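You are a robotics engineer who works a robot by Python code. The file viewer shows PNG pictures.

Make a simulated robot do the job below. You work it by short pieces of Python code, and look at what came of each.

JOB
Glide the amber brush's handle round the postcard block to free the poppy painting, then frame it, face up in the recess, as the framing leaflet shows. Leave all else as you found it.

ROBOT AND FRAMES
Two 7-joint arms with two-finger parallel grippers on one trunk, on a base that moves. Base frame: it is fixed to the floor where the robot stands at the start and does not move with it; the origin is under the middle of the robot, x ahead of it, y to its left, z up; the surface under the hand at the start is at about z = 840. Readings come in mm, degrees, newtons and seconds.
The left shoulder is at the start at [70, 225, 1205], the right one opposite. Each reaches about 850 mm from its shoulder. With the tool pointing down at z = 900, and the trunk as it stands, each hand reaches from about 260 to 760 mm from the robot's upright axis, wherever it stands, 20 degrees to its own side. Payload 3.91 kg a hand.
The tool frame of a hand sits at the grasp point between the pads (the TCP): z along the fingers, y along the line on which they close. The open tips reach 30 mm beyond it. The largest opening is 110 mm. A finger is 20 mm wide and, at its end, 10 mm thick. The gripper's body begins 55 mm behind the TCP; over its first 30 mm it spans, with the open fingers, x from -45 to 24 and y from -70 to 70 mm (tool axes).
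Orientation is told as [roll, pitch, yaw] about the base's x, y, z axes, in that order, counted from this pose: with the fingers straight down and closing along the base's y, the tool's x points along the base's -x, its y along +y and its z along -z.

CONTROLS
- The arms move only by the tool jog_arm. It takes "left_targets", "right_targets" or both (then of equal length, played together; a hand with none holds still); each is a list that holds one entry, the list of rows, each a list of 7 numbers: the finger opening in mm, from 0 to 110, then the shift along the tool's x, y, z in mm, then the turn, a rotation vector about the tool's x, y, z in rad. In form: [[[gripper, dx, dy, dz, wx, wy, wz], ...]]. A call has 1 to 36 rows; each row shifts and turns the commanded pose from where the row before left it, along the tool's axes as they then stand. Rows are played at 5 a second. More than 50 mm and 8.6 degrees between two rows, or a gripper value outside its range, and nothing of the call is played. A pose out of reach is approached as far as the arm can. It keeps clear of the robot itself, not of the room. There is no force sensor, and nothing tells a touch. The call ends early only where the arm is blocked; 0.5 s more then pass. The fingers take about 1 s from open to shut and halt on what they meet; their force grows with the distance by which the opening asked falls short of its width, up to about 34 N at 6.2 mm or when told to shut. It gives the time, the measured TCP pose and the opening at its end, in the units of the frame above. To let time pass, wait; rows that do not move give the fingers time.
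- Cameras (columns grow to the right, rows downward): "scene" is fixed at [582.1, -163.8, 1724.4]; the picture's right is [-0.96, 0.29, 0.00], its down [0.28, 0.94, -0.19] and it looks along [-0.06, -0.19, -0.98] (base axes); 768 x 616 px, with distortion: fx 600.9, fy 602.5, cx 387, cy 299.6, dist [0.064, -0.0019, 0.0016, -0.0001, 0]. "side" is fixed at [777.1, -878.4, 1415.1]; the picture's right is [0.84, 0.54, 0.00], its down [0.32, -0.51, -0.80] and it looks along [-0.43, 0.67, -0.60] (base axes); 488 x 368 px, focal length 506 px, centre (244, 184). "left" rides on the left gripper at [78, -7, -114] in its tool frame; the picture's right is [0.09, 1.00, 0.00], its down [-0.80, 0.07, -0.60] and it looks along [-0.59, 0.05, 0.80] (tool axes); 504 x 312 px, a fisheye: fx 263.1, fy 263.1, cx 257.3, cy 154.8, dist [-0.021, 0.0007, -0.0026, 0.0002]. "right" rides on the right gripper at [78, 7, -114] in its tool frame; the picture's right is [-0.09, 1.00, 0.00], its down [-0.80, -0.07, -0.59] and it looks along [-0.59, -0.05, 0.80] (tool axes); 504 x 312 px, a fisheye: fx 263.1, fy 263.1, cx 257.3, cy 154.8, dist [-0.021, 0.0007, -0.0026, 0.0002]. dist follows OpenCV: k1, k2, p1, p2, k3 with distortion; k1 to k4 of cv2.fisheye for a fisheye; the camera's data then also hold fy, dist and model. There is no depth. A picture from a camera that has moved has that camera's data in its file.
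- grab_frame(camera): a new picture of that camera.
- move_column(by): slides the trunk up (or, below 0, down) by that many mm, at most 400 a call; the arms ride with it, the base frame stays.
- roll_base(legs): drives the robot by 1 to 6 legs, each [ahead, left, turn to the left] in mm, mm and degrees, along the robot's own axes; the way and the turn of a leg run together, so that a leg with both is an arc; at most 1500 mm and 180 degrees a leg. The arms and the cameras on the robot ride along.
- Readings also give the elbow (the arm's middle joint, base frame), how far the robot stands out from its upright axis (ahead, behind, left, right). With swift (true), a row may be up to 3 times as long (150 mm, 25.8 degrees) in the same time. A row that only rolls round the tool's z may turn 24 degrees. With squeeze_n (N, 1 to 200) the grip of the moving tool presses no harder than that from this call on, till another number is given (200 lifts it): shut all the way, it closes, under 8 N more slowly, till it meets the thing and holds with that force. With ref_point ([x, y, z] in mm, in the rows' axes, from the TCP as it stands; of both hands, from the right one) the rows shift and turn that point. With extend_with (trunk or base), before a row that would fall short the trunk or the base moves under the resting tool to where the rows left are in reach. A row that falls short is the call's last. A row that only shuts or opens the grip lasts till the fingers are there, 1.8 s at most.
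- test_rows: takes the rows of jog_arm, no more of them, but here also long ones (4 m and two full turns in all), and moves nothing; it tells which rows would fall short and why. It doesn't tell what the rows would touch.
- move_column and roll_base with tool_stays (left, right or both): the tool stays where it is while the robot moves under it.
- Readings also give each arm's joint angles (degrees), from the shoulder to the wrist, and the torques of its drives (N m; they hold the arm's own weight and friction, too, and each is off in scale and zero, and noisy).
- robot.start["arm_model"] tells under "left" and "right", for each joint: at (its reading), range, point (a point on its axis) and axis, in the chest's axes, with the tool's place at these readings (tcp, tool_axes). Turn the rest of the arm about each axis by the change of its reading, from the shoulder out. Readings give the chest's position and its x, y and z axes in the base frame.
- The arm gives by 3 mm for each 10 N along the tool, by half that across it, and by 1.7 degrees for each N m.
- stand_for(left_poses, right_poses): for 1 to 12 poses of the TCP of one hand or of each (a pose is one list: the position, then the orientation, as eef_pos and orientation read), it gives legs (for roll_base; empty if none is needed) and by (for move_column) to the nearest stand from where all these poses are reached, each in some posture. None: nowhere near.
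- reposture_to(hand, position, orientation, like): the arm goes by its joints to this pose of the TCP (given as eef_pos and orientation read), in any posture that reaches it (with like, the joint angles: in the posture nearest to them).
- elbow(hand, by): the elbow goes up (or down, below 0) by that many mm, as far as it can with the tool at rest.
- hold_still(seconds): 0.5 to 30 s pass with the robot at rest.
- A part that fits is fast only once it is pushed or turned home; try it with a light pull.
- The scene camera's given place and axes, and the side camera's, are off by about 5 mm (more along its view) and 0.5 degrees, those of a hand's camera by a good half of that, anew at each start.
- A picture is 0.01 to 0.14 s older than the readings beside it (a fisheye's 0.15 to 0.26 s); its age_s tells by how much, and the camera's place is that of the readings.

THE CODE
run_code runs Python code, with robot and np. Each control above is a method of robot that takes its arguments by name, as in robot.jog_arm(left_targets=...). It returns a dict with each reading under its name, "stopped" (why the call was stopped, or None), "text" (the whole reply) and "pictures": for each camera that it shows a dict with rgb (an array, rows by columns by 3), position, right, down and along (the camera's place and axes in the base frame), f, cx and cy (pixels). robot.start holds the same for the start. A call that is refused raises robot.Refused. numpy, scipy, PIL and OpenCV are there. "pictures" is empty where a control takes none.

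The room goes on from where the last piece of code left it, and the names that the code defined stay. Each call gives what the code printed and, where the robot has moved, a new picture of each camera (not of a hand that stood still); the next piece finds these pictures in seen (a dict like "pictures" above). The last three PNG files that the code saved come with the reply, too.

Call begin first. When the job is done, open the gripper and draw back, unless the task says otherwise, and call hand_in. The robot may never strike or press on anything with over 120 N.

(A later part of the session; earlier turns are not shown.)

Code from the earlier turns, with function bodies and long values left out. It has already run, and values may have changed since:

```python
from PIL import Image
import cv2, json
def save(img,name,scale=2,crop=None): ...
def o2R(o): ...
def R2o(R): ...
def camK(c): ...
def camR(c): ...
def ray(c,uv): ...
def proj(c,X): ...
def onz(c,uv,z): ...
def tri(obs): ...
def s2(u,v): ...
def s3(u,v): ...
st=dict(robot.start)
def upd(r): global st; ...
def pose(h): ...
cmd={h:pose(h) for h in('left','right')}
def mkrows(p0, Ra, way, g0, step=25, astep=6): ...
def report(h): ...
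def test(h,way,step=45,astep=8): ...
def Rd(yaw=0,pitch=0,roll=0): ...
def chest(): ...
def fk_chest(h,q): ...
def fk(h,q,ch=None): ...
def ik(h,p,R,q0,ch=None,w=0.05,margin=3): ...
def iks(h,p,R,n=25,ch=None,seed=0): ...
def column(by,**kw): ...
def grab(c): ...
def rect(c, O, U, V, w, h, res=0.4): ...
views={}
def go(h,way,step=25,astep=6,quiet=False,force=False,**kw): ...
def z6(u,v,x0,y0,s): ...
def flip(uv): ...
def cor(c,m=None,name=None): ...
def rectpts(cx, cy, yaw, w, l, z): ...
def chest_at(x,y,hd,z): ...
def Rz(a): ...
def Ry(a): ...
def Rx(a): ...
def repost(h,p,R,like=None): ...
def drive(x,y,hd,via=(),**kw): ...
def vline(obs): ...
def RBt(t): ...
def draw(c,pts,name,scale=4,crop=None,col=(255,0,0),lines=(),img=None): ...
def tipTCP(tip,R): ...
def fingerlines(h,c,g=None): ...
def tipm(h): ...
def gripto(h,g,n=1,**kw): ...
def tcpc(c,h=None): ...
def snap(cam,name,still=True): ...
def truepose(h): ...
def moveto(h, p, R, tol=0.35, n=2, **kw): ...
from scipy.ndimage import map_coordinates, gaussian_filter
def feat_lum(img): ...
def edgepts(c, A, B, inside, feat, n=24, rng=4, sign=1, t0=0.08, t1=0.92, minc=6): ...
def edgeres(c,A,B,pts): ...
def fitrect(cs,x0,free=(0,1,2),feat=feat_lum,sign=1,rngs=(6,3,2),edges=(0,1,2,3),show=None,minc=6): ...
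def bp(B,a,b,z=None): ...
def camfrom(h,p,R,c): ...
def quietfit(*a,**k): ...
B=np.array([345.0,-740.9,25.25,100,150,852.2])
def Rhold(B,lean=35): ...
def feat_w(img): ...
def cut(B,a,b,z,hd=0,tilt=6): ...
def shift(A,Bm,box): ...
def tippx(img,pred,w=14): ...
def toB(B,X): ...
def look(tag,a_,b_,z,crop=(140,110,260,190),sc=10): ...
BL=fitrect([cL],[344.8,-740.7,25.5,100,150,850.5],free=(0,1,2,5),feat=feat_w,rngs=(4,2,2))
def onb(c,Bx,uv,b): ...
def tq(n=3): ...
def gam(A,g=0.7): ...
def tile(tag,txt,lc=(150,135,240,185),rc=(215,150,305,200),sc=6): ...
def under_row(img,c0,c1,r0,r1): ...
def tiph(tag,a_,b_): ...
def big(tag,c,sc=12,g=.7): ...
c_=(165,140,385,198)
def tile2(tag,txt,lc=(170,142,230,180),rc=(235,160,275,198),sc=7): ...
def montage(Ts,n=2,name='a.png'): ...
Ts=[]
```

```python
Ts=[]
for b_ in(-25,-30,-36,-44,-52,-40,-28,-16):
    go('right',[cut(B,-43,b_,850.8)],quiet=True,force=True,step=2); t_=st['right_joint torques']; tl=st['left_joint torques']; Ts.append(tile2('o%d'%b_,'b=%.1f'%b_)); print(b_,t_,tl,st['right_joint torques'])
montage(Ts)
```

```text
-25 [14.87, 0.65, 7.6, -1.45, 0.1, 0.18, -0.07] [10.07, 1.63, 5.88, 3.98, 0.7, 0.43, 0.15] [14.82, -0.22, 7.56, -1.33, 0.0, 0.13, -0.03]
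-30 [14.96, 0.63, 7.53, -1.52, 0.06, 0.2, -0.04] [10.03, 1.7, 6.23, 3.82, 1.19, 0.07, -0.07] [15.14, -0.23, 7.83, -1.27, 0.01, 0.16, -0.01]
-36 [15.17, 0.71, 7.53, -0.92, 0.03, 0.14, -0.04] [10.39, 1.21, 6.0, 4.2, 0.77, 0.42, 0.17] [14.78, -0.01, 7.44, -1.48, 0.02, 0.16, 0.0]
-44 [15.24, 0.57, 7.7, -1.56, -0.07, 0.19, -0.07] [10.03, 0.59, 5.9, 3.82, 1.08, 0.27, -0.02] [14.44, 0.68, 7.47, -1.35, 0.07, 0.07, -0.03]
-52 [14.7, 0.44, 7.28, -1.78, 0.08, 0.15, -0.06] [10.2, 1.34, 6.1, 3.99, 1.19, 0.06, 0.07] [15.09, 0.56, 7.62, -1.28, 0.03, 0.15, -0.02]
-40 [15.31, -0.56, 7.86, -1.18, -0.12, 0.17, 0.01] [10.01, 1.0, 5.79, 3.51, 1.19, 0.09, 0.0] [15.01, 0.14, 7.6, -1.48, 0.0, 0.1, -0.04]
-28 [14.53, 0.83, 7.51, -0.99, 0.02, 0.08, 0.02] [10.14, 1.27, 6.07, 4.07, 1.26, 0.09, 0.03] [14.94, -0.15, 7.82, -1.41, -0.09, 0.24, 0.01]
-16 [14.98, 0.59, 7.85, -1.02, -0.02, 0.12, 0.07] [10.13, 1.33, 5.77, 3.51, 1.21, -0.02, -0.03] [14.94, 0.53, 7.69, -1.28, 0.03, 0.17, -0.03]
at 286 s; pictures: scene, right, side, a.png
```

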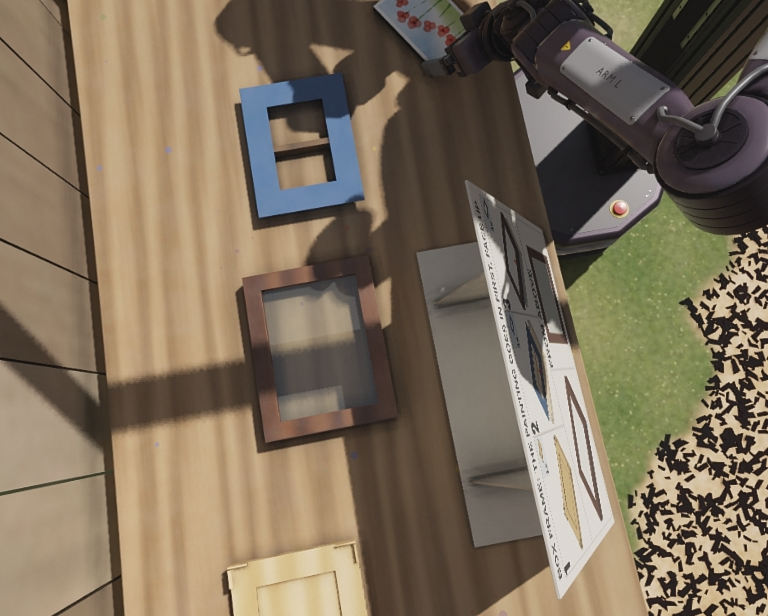

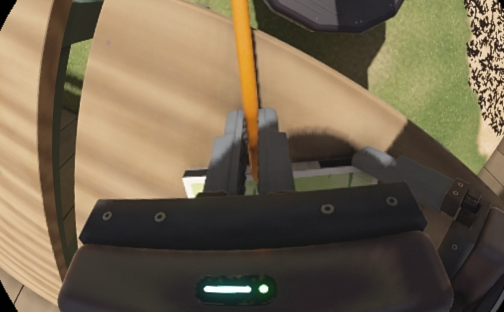

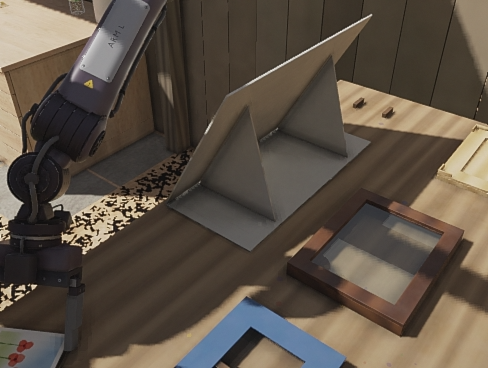

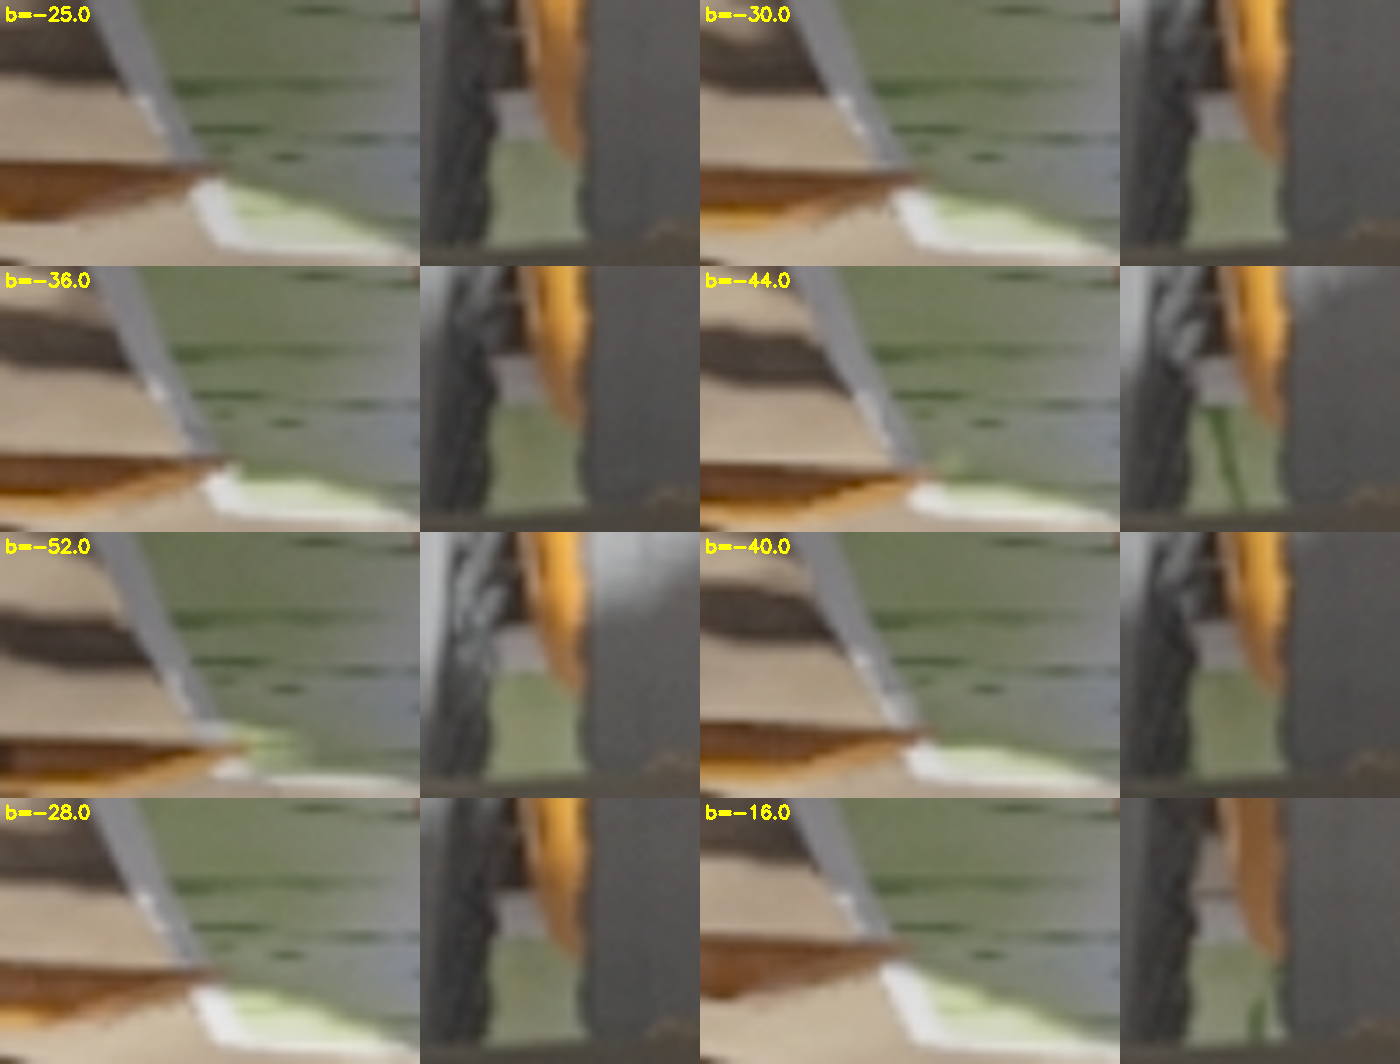

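```python
def tiph(tag,a_,b_):
    v=views[tag]; c=cor(camfrom('left',*cmd['left'],v)); Bx=BL
    aa=np.linspace(-66,-55,12); out=[]
    F=v['rgb'].astype(float); F=(F[...,0]-F[...,2])/(F[...,0]+F[...,2]+8)
    for x_ in aa:
        hs=np.arange(-3,6,.1); X=np.array([bp(Bx,x_,b_,Bx[5]+h) for h in hs]); uv=proj(c,X)
        p=map_coordinates(F,[uv[:,1],uv[:,0]],order=1); mid=(p[:8].mean()+p.max())/2; out.append(hs[np.argmax(p>mid)])
    k=np.polyfit(aa,out,1); return 'h(-60)=%.2f slope %.1f deg'%(np.polyval(k,-60),np.degrees(-k[0]))
for t in[('i1',-54,0),('i2',-47.5,0),('i3',-42,-38),('k-47',-47,0),('l-440',-44,0),('l-410',-41,0),('l-41-8',-41,-8),('l-41-16',-41,-16),('m852.0',-44,0),('m849.6',-44,0)]+[('n%d'%b,-44,b) for b in(-6,-9,-11,-13,-15,-17,-19,-21)]+[('o%d'%b,-43,b) for b in(-25,-30,-36,-44,-52,-40,-28,-16)]:
    print(t,tiph(*t),shift(views['i1r']['rgb'],views[t[0]+'r']['rgb'],(228,10,262,90)))
Image.fromarray(np.hstack([big(t,(225,95,285,195),6) for t in('i1r','i3r','l-41-16r','o-16r')])).save('a.png')
Image.fromarray(np.vstack([big(t,(0,150,220,195),6) for t in('i1','l-41-16','n-6','n-17','o-16')])).save('b.png')
```

```text
('i1', -54, 0) h(-60)=1.78 slope 9.5 deg [0.0, 0.0, 1.0]
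('i2', -47.5, 0) h(-60)=3.30 slope 7.8 deg [-0.48, -4.99, 0.94]
('i3', -42, -38) h(-60)=3.14 slope 5.0 deg [-4.42, -46.92, 0.95]
('k-47', -47, 0) h(-60)=2.28 slope 6.1 deg [-0.46, -4.19, 0.95]
('l-440', -44, 0) h(-60)=2.64 slope 5.4 deg [-0.77, -7.25, 0.92]
('l-410', -41, 0) h(-60)=2.70 slope 5.3 deg [-0.91, -8.79, 0.9]
('l-41-8', -41, -8) h(-60)=2.99 slope 7.5 deg [-1.87, -19.56, 0.88]
('l-41-16', -41, -16) h(-60)=2.44 slope 5.0 deg [-2.79, -28.88, 0.85]
('m852.0', -44, 0) h(-60)=2.74 slope 5.1 deg [-0.85, -8.13, 0.92]
('m849.6', -44, 0) h(-60)=2.56 slope 4.7 deg [-0.74, -7.94, 0.92]
('n-6', -44, -6) h(-60)=1.93 slope 4.0 deg [-1.53, -11.59, 0.9]
('n-9', -44, -9) h(-60)=2.02 slope 4.0 deg [-2.4, -20.65, 0.89]
('n-11', -44, -11) h(-60)=2.62 slope 3.8 deg [-2.29, -22.79, 0.88]
('n-13', -44, -13) h(-60)=2.98 slope 2.3 deg [-2.39, -24.3, 0.86]
('n-15', -44, -15) h(-60)=3.61 slope 3.0 deg [-2.48, -25.65, 0.87]
('n-17', -44, -17) h(-60)=2.59 slope -0.3 deg [-2.66, -27.25, 0.84]
('n-19', -44, -19) h(-60)=3.70 slope 3.1 deg [-2.98, -30.59, 0.84]
('n-21', -44, -21) h(-60)=3.72 slope 0.0 deg [-3.2, -32.59, 0.83]
('o-25', -43, -25) h(-60)=3.26 slope 3.2 deg [-3.68, -37.48, 0.84]
('o-30', -43, -30) h(-60)=3.11 slope 3.1 deg [-3.94, -40.19, 0.87]
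('o-36', -43, -36) h(-60)=4.01 slope 1.7 deg [-4.28, -44.2, 0.92]
('o-44', -43, -44) h(-60)=3.96 slope -2.5 deg [-5.05, -51.9, 0.95]
('o-52', -43, -52) h(-60)=2.81 slope -1.2 deg [0.53, 20.44, 0.45]
('o-40', -43, -40) h(-60)=3.77 slope -0.3 deg [-4.75, -48.37, 0.92]
('o-28', -43, -28) h(-60)=3.56 slope 2.4 deg [-3.8, -38.73, 0.86]
('o-16', -43, -16) h(-60)=3.22 slope 2.7 deg [-2.77, -28.28, 0.84]
at 286 s; pictures: a.png, b.png
```

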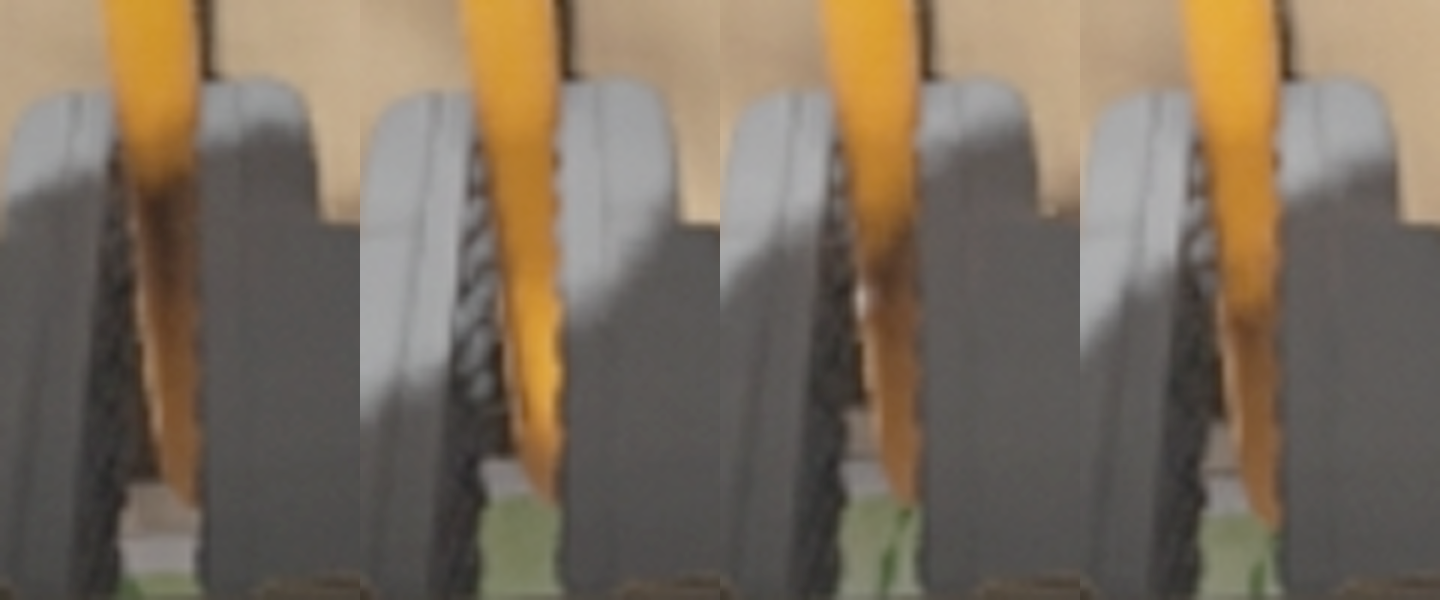

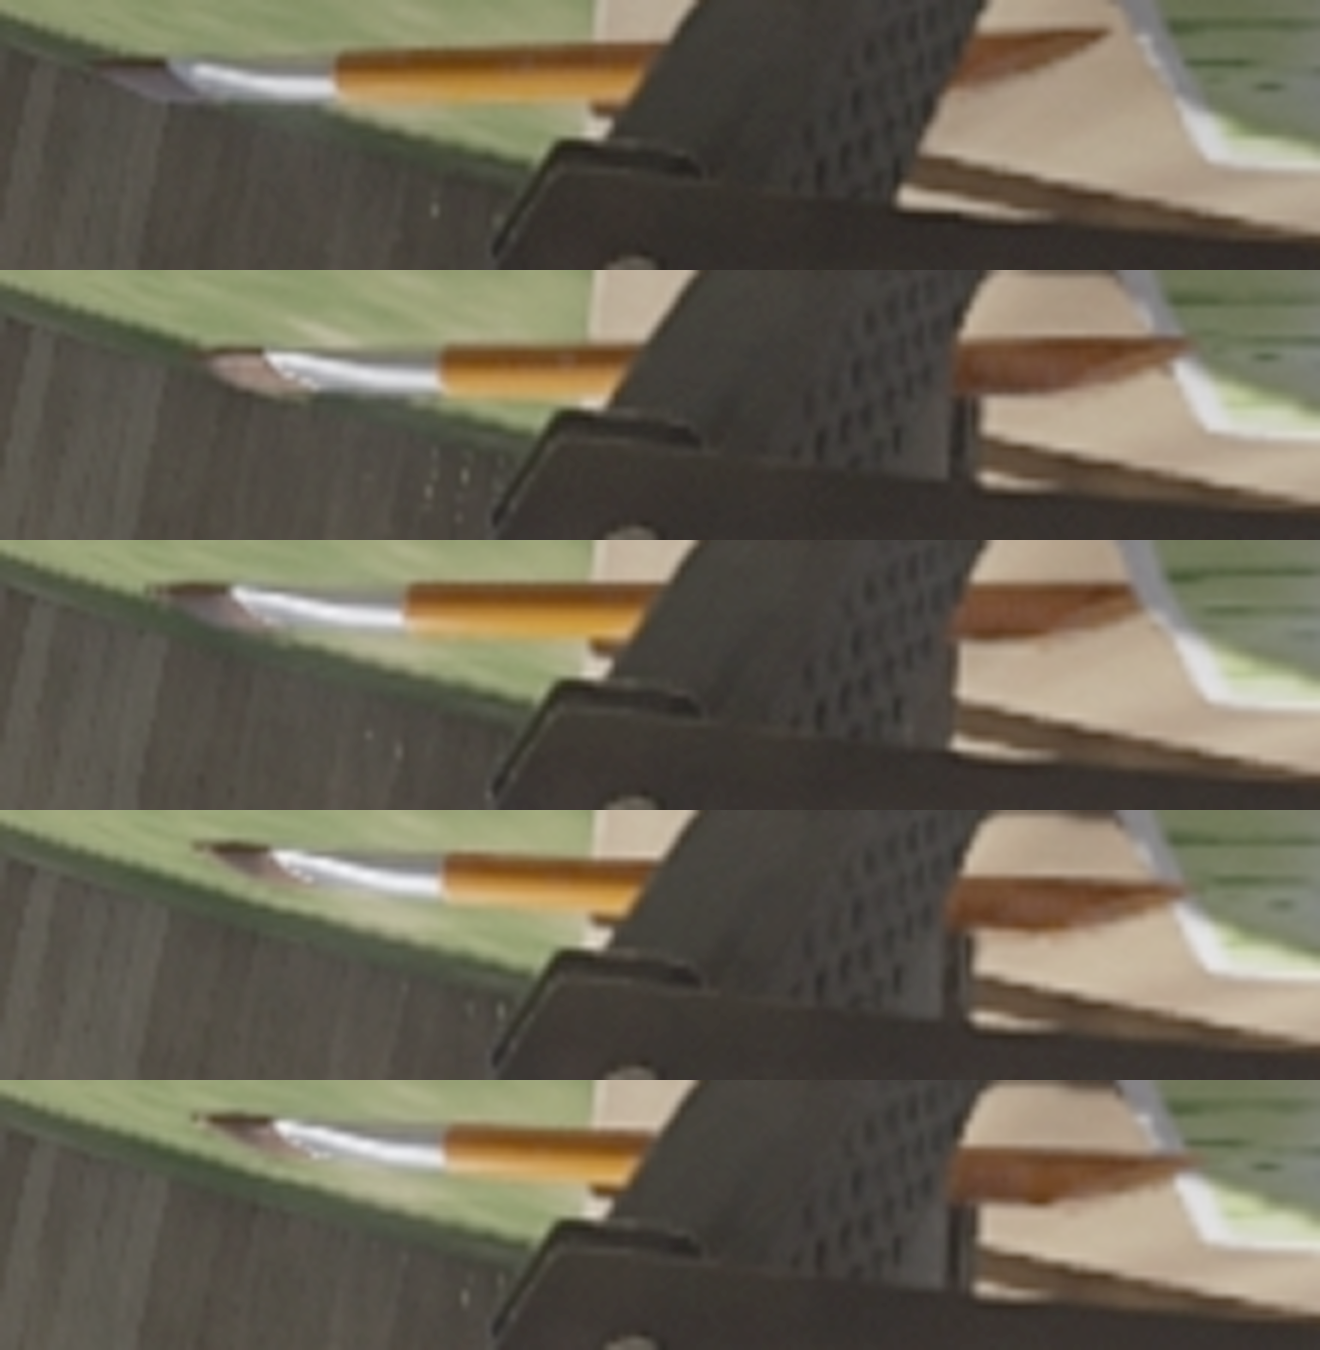

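```python
go('right',[cut(B,-43,-16,853),cut(B,-56,-16,853),cut(B,-56,0,853)],quiet=True,force=True,step=6)
tipT=np.array([-47.8,0,28.3])
go('right',[cut(B,-54,0,851.8)],quiet=True,force=True,step=2)
Ts=[tile2('q0','a=-54')]; print(tiph('q0',-54,0),tiph('k0',-54,0))
for a_ in(-49,-44,-39,-35):
    go('right',[cut(B,a_,0,851.8)],quiet=True,force=True,step=2); Ts.append(tile2('q%d'%a_,'a=%.1f'%a_)); print(a_,st['right_joint torques'],tiph('q%d'%a_,a_,0))
montage(Ts)
```

```text
h(-60)=0.84 slope 4.0 deg h(-60)=1.35 slope 7.7 deg
-49 [14.48, 0.14, 7.51, -0.91, 0.04, 0.15, -0.02] h(-60)=2.34 slope 3.5 deg
-44 [14.87, 0.28, 7.84, -1.07, 0.02, 0.13, -0.01] h(-60)=1.73 slope 3.3 deg
-39 [14.92, 0.45, 7.97, -1.21, 0.04, 0.05, -0.04] h(-60)=1.75 slope 3.3 deg
-35 [15.2, -0.26, 8.24, -1.2, 0.04, 0.08, -0.01] h(-60)=2.17 slope 3.0 deg
at 295 s; pictures: scene, right, side, a.png
```

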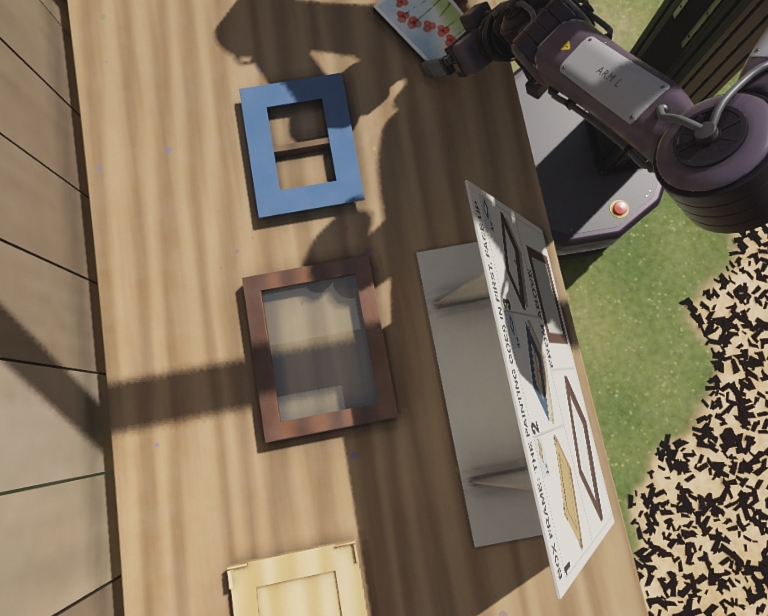

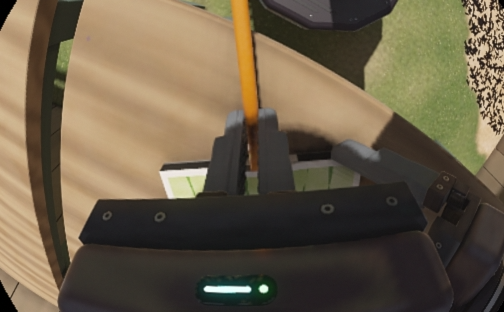

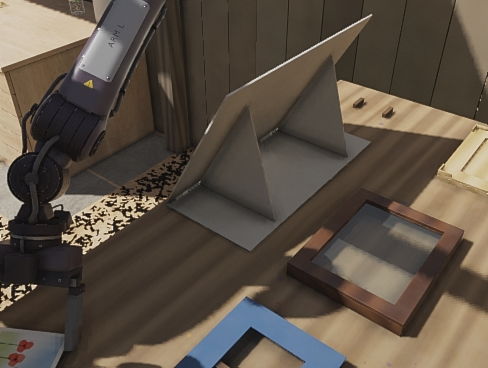

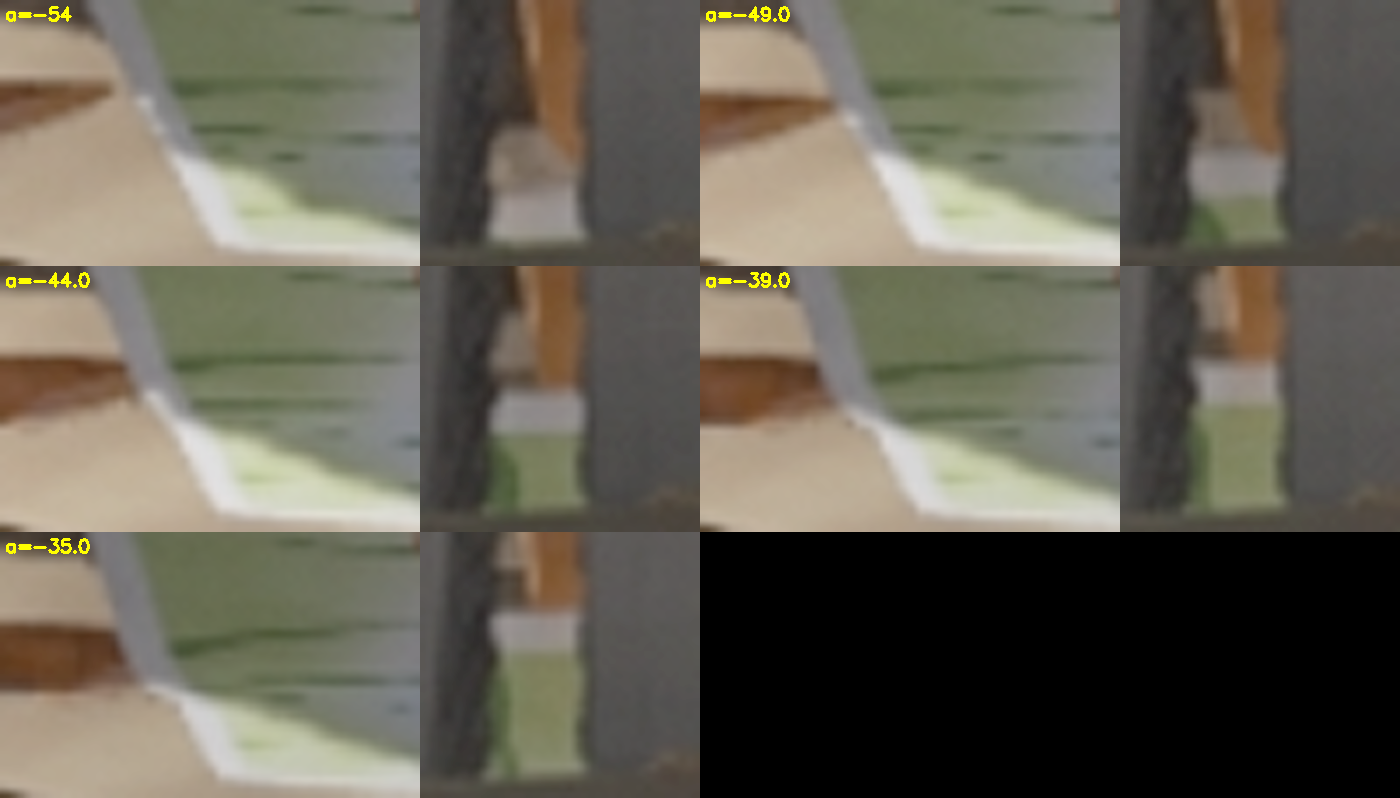

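```python
Ts=[]
for b_ in(-6,-11,-15,-19,-23,-28,-34,-42):
    go('right',[cut(B,-35,b_,851.4)],quiet=True,force=True,step=2); Ts.append(tile2('r%d'%b_,'b=%.1f'%b_)); print(b_,st['right_joint torques'],st['left_joint torques'],tiph('r%d'%b_,-35,b_))
montage(Ts)
```

```text
-6 [14.8, 0.03, 7.6, -1.27, 0.03, -0.01, 0.01] [9.9, 1.05, 5.91, 4.21, 1.2, 0.04, -0.11] h(-60)=2.01 slope 2.5 deg
-11 [15.21, -0.47, 7.89, -1.32, 0.05, 0.1, -0.03] [9.73, 1.28, 5.76, 4.06, 1.11, 0.23, -0.04] h(-60)=2.35 slope 2.2 deg
-15 [15.33, -0.46, 8.1, -1.27, 0.05, 0.08, 0.0] [10.43, 1.56, 5.89, 3.85, 0.82, 0.34, 0.09] h(-60)=2.50 slope 1.8 deg
-19 [14.9, 0.42, 7.57, -1.55, -0.01, 0.06, -0.02] [10.32, 1.05, 6.07, 3.7, 0.81, 0.39, 0.08] h(-60)=2.36 slope 1.9 deg
-23 [15.26, -0.33, 7.93, -1.09, 0.07, 0.07, -0.02] [10.35, 1.26, 6.41, 3.47, 0.65, 0.31, 0.19] h(-60)=2.36 slope 4.0 deg
-28 [15.42, 0.0, 7.96, -1.26, 0.04, 0.12, -0.02] [10.39, 1.23, 6.25, 3.32, 0.92, 0.31, 0.04] h(-60)=2.43 slope 3.3 deg
-34 [14.61, 0.31, 7.07, -1.67, -0.19, -0.01, 0.03] [9.69, 1.7, 6.0, 4.13, 0.94, 0.01, -0.02] h(-60)=2.27 slope 2.4 deg
-42 [15.13, 0.2, 7.83, -1.39, 0.04, 0.08, 0.0] [10.14, 1.38, 6.35, 4.04, 0.66, 0.19, 0.16] h(-60)=2.32 slope 1.1 deg
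at 306 s; pictures: scene, right, side, a.png
```

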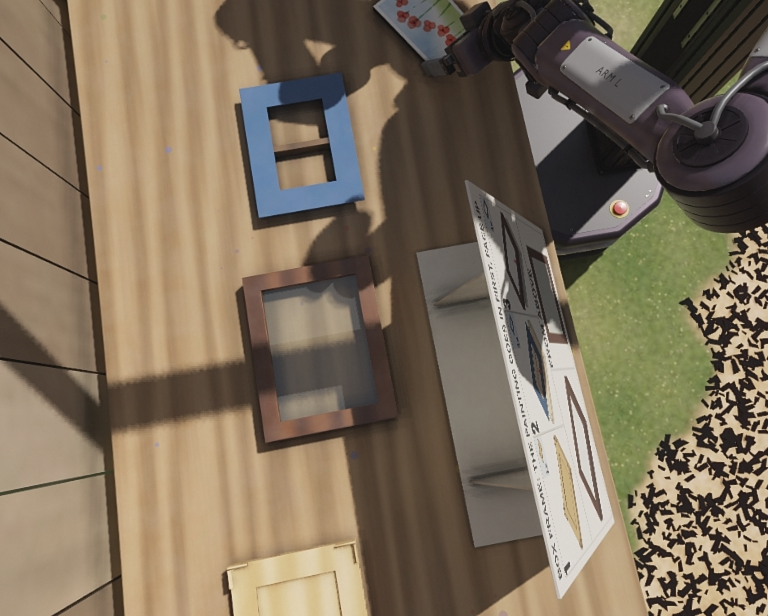

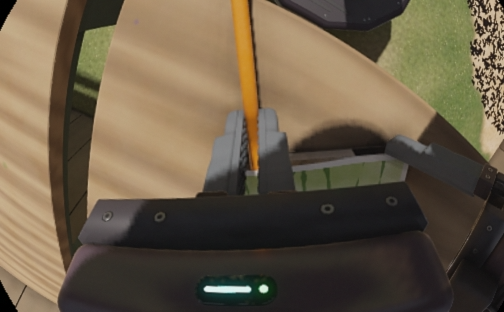

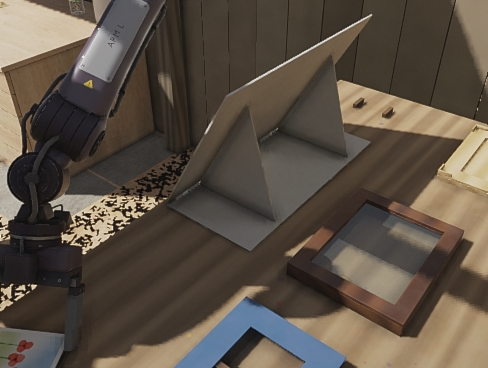

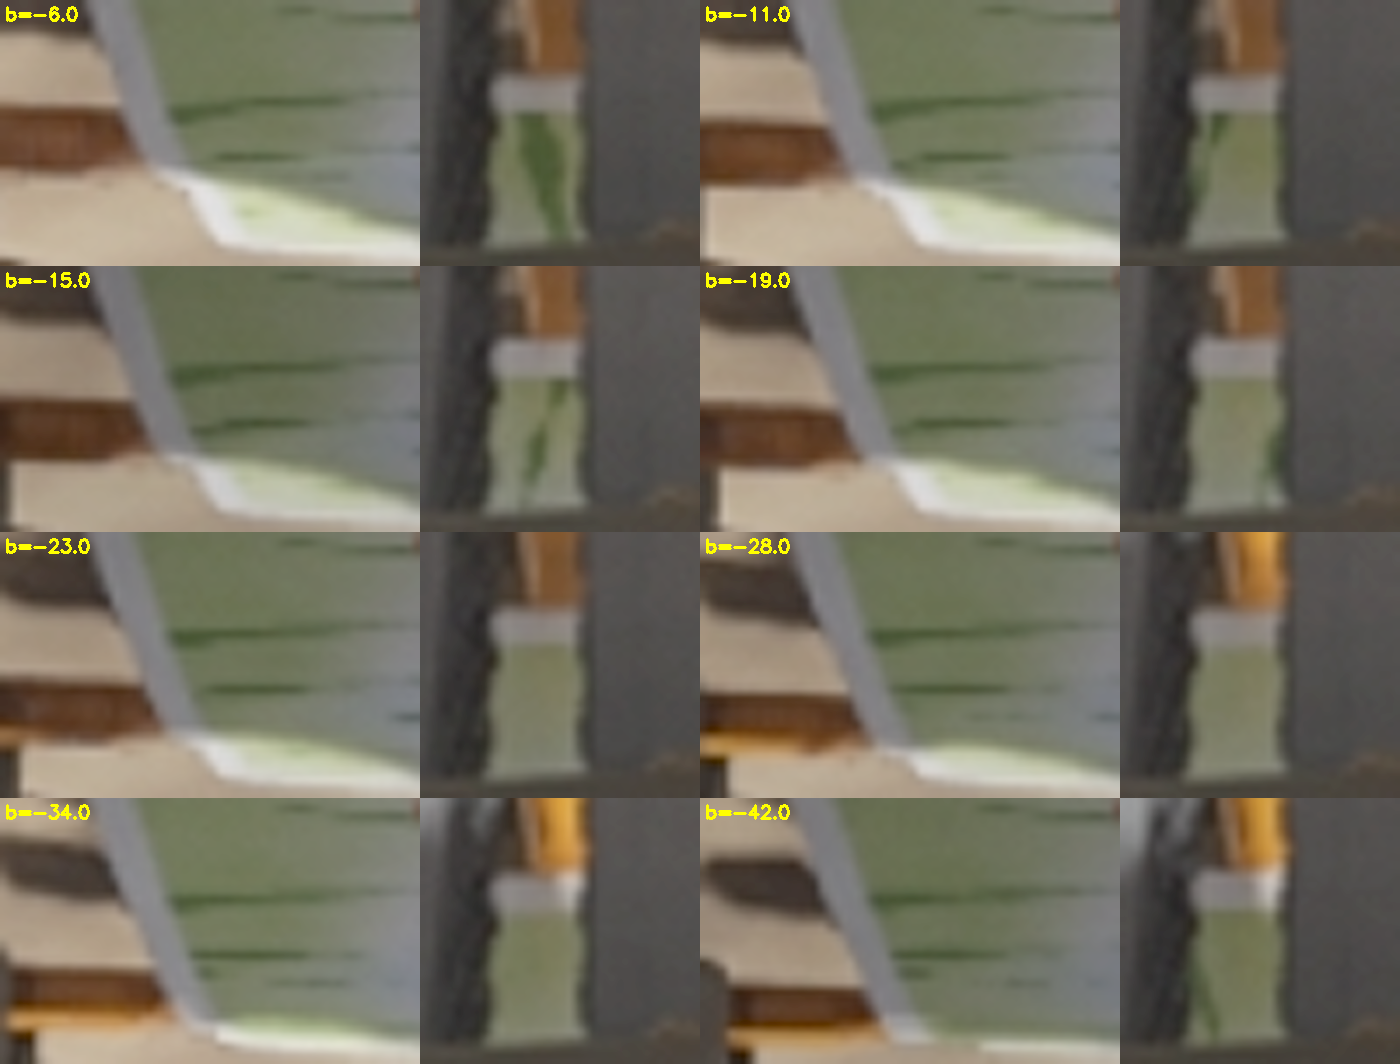

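```python
cur=dict(a=-35,b=-42,z=851.4,hd=0,tilt=6)
def glide(step=2.5,astep=3,**to):
    global cur
    nw={**cur,**to}; n=int(np.ceil(max(np.hypot(nw['a']-cur['a'],nw['b']-cur['b'])/step,abs(nw['hd']-cur['hd'])/astep,abs(nw['tilt']-cur['tilt'])/1,abs(nw['z']-cur['z'])/step,1)))
    way=[cut(B,**{k:cur[k]+(nw[k]-cur[k])*(i+1)/n for k in cur}) for i in range(n)]
    go('right',way,quiet=True,force=True,step=40,astep=8); cur=nw
def tile3(tag,lc=(150,105,360,200),rc=(215,150,305,198)):
    a=snap('left',tag); b=snap('right',tag+'r',still=False)
    A=gam(cv2.resize(a['rgb'][lc[1]:lc[3],lc[0]:lc[2]],None,fx=4,fy=4,interpolation=cv2.INTER_CUBIC))
    Bq=gam(cv2.resize(b['rgb'][rc[1]:rc[3],rc[0]:rc[2]],(int(A.shape[0]*(rc[2]-rc[0])/(rc[3]-rc[1])),A.shape[0]),interpolation=cv2.INTER_CUBIC))
    T=np.ascontiguousarray(np.hstack([A,Bq])); cv2.putText(T,str({k:round(v,1) for k,v in cur.items()}),(5,20),cv2.FONT_HERSHEY_SIMPLEX,.6,(255,255,0),2)
    print(tag,cur,st['right_joint torques'],'dz',round(pose('right')[0][2]-cmd['right'][0][2],1)); return T
Ts=[]
glide(b=-58,tilt=7); Ts.append(tile3('s1'))
glide(hd=45); Ts.append(tile3('s2'))
glide(hd=90); Ts.append(tile3('s3'))
montage(Ts,1)
```

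```text
s1 {'a': -35, 'b': -58, 'z': 851.4, 'hd': 0, 'tilt': 7} [15.0, 0.13, 6.92, -1.77, -0.14, 0.06, 0.05] dz -0.0
s2 {'a': -35, 'b': -58, 'z': 851.4, 'hd': 45, 'tilt': 7} [15.98, 0.81, 7.13, -2.08, -0.17, 0.05, 0.01] dz 0.1
s3 {'a': -35, 'b': -58, 'z': 851.4, 'hd': 90, 'tilt': 7} [16.29, 0.73, 7.3, -2.61, -0.04, -0.08, 0.02] dz -0.3
at 316 s; pictures: scene, right, side, a.png
```

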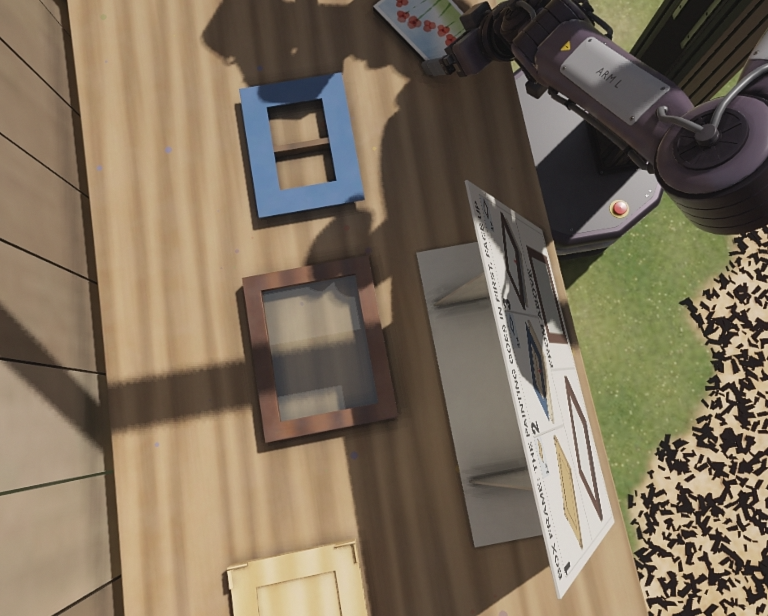

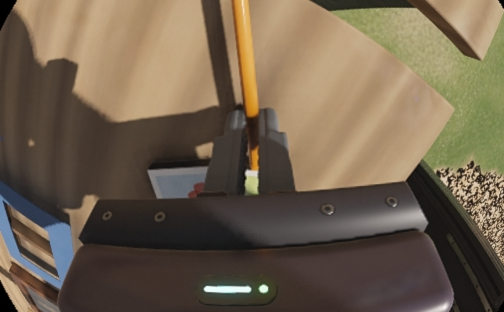

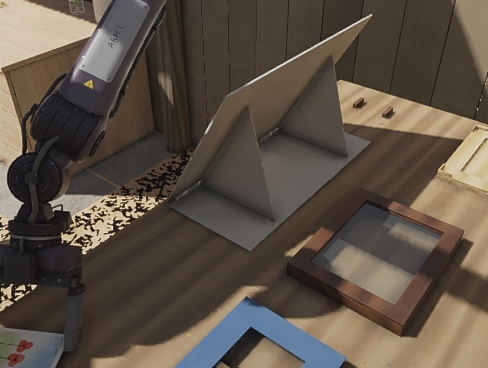

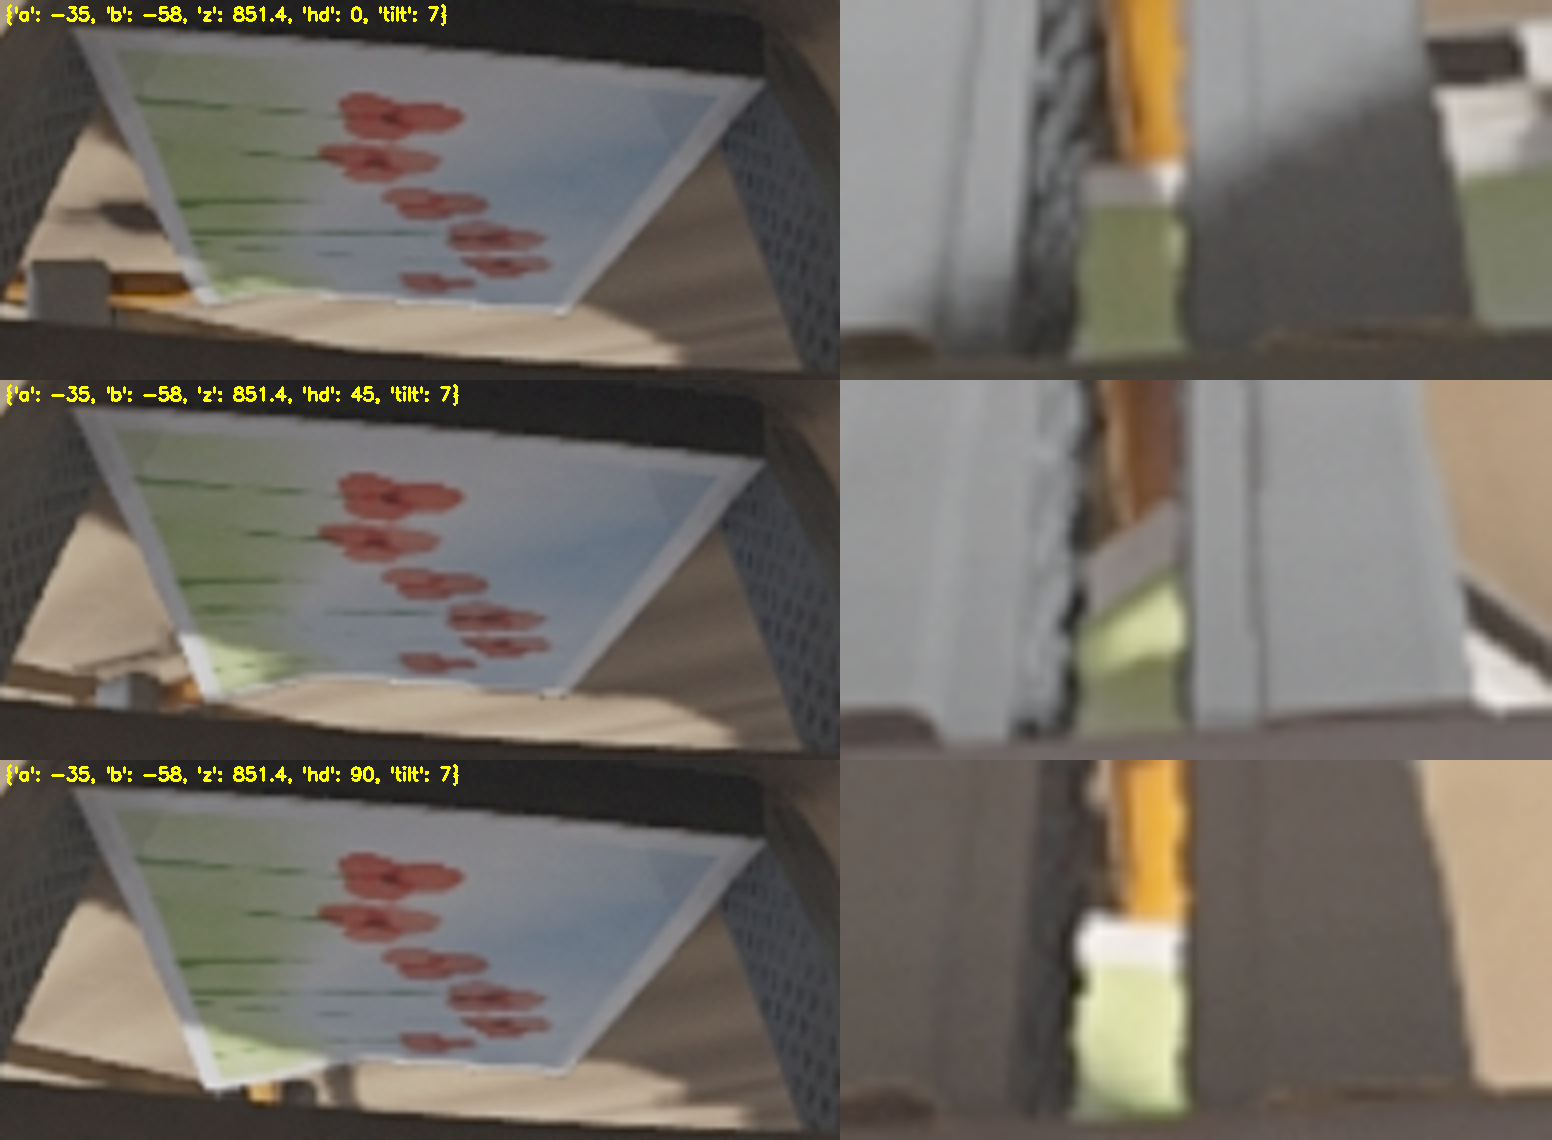

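```python
Ts=[]
glide(a=0); Ts.append(tile3('s4'))
glide(a=32.5); Ts.append(tile3('s5'))
glide(hd=135); Ts.append(tile3('s6'))
glide(hd=180); Ts.append(tile3('s7'))
montage(Ts,1)
```

```text
s4 {'a': 0, 'b': -58, 'z': 851.4, 'hd': 90, 'tilt': 7} [17.4, 0.97, 7.39, -3.05, -0.05, -0.07, -0.03] dz 0.6
s5 {'a': 32.5, 'b': -58, 'z': 851.4, 'hd': 90, 'tilt': 7} [18.14, 0.76, 7.44, -3.33, -0.02, -0.06, -0.01] dz 0.1
s6 {'a': 32.5, 'b': -58, 'z': 851.4, 'hd': 135, 'tilt': 7} [18.26, 0.65, 6.84, -4.4, 0.15, -0.14, -0.01] dz -0.9
s7 {'a': 32.5, 'b': -58, 'z': 851.4, 'hd': 180, 'tilt': 7} [17.78, 0.48, 7.22, -4.12, 0.36, -0.06, 0.0] dz -2.3
at 331 s; pictures: scene, right, side, a.png
```

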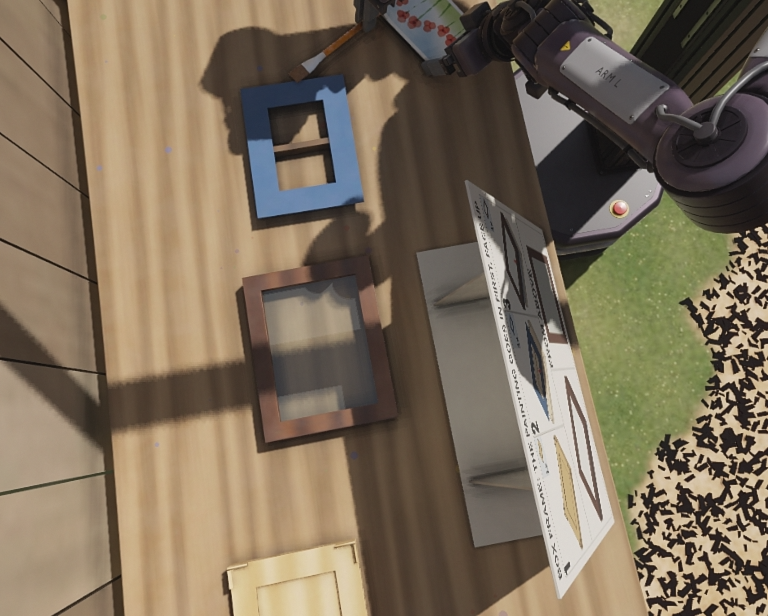

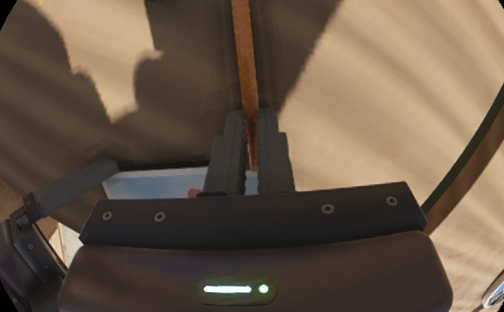

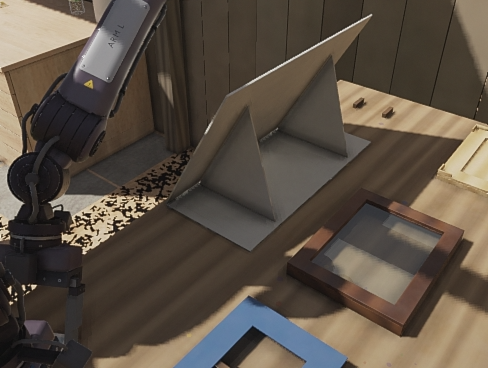

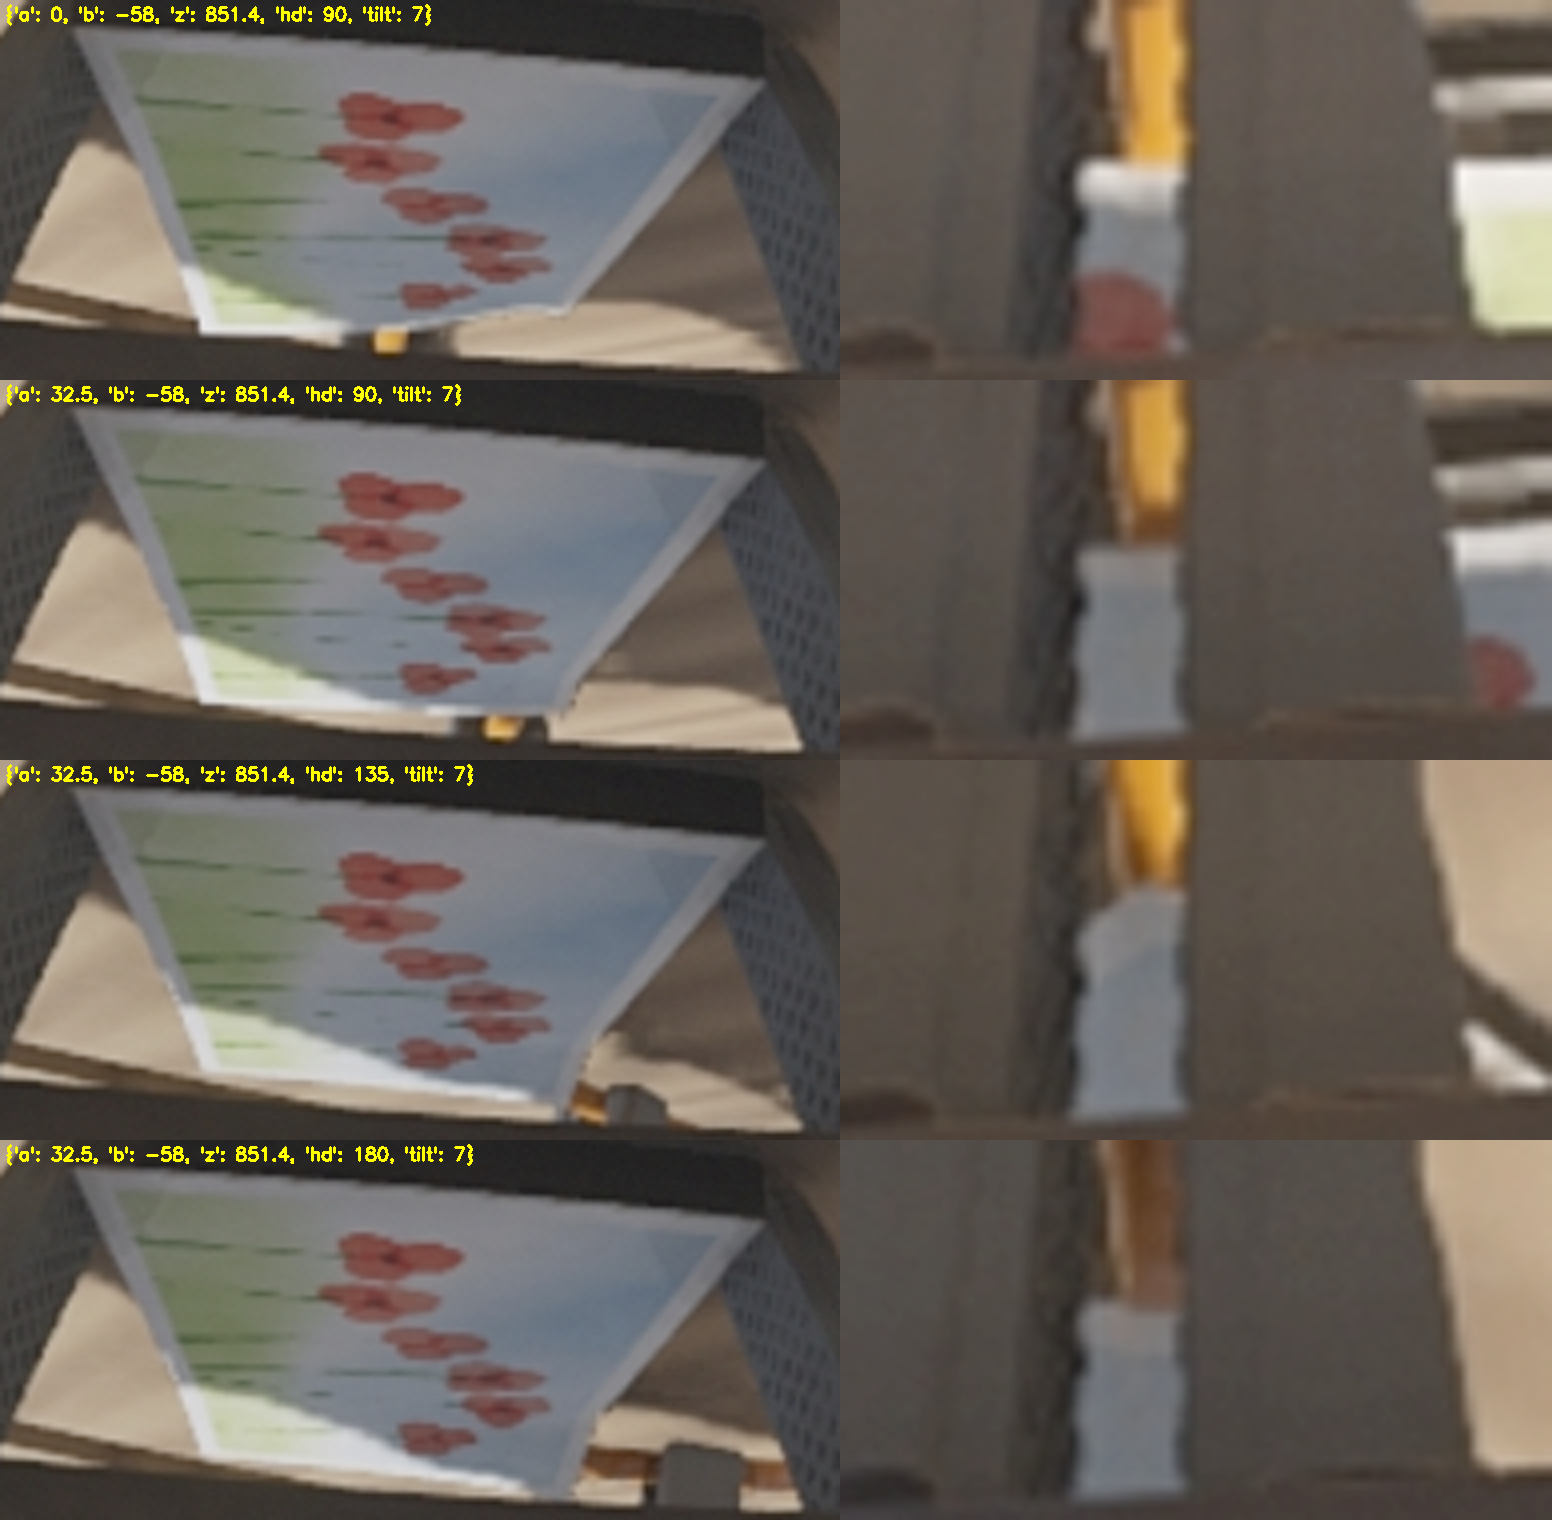

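```python
sN=snap('scene','sN',still=False)
c_=(225,20,400,230)
Image.fromarray(np.hstack([big('S0',c_,4,1),big('sN',c_,4,1)])).save('a.png')
def feat_b(img): f=img.astype(float); return 150*(f[...,2]-f[...,0])/(f[...,2]+f[...,0]+10)
for k in('S0','sN'):
    c=dict(views[k]); print(fitrect([c],[594,-591,-6,158,208,869],free=(0,1,2,3,4),feat=feat_b,rngs=(8,4,2),minc=3))
MAT=fitrect([cor(views[k]) for k in('c2','m1','lb1','lb3')],[594,-588,-6,158,208,864],free=(0,1,2,3,4,5),feat=feat_b,rngs=(10,5,3,2),minc=4,show='b.png')
```

```text
fit [591.29, -594.38, -6.33, 162.21, 212.47, 869.0] n [24, 24, 24, 24] med 0.06
[ 591.3 -594.4   -6.3  162.2  212.5  869. ]
fit [591.21, -592.94, -7.37, 161.92, 213.35, 869.0] n [24, 24, 24, 23] med 0.13
[ 591.2 -592.9   -7.4  161.9  213.4  869. ]
fit [593.57, -587.39, -5.49, 162.38, 213.84, 859.19] n [19, 14, 24, 24, 24, 19, 21, 0, 14, 24, 24, 7, 18, 19, 24, 1] med 0.44
at 331 s; pictures: a.png, b.png
```

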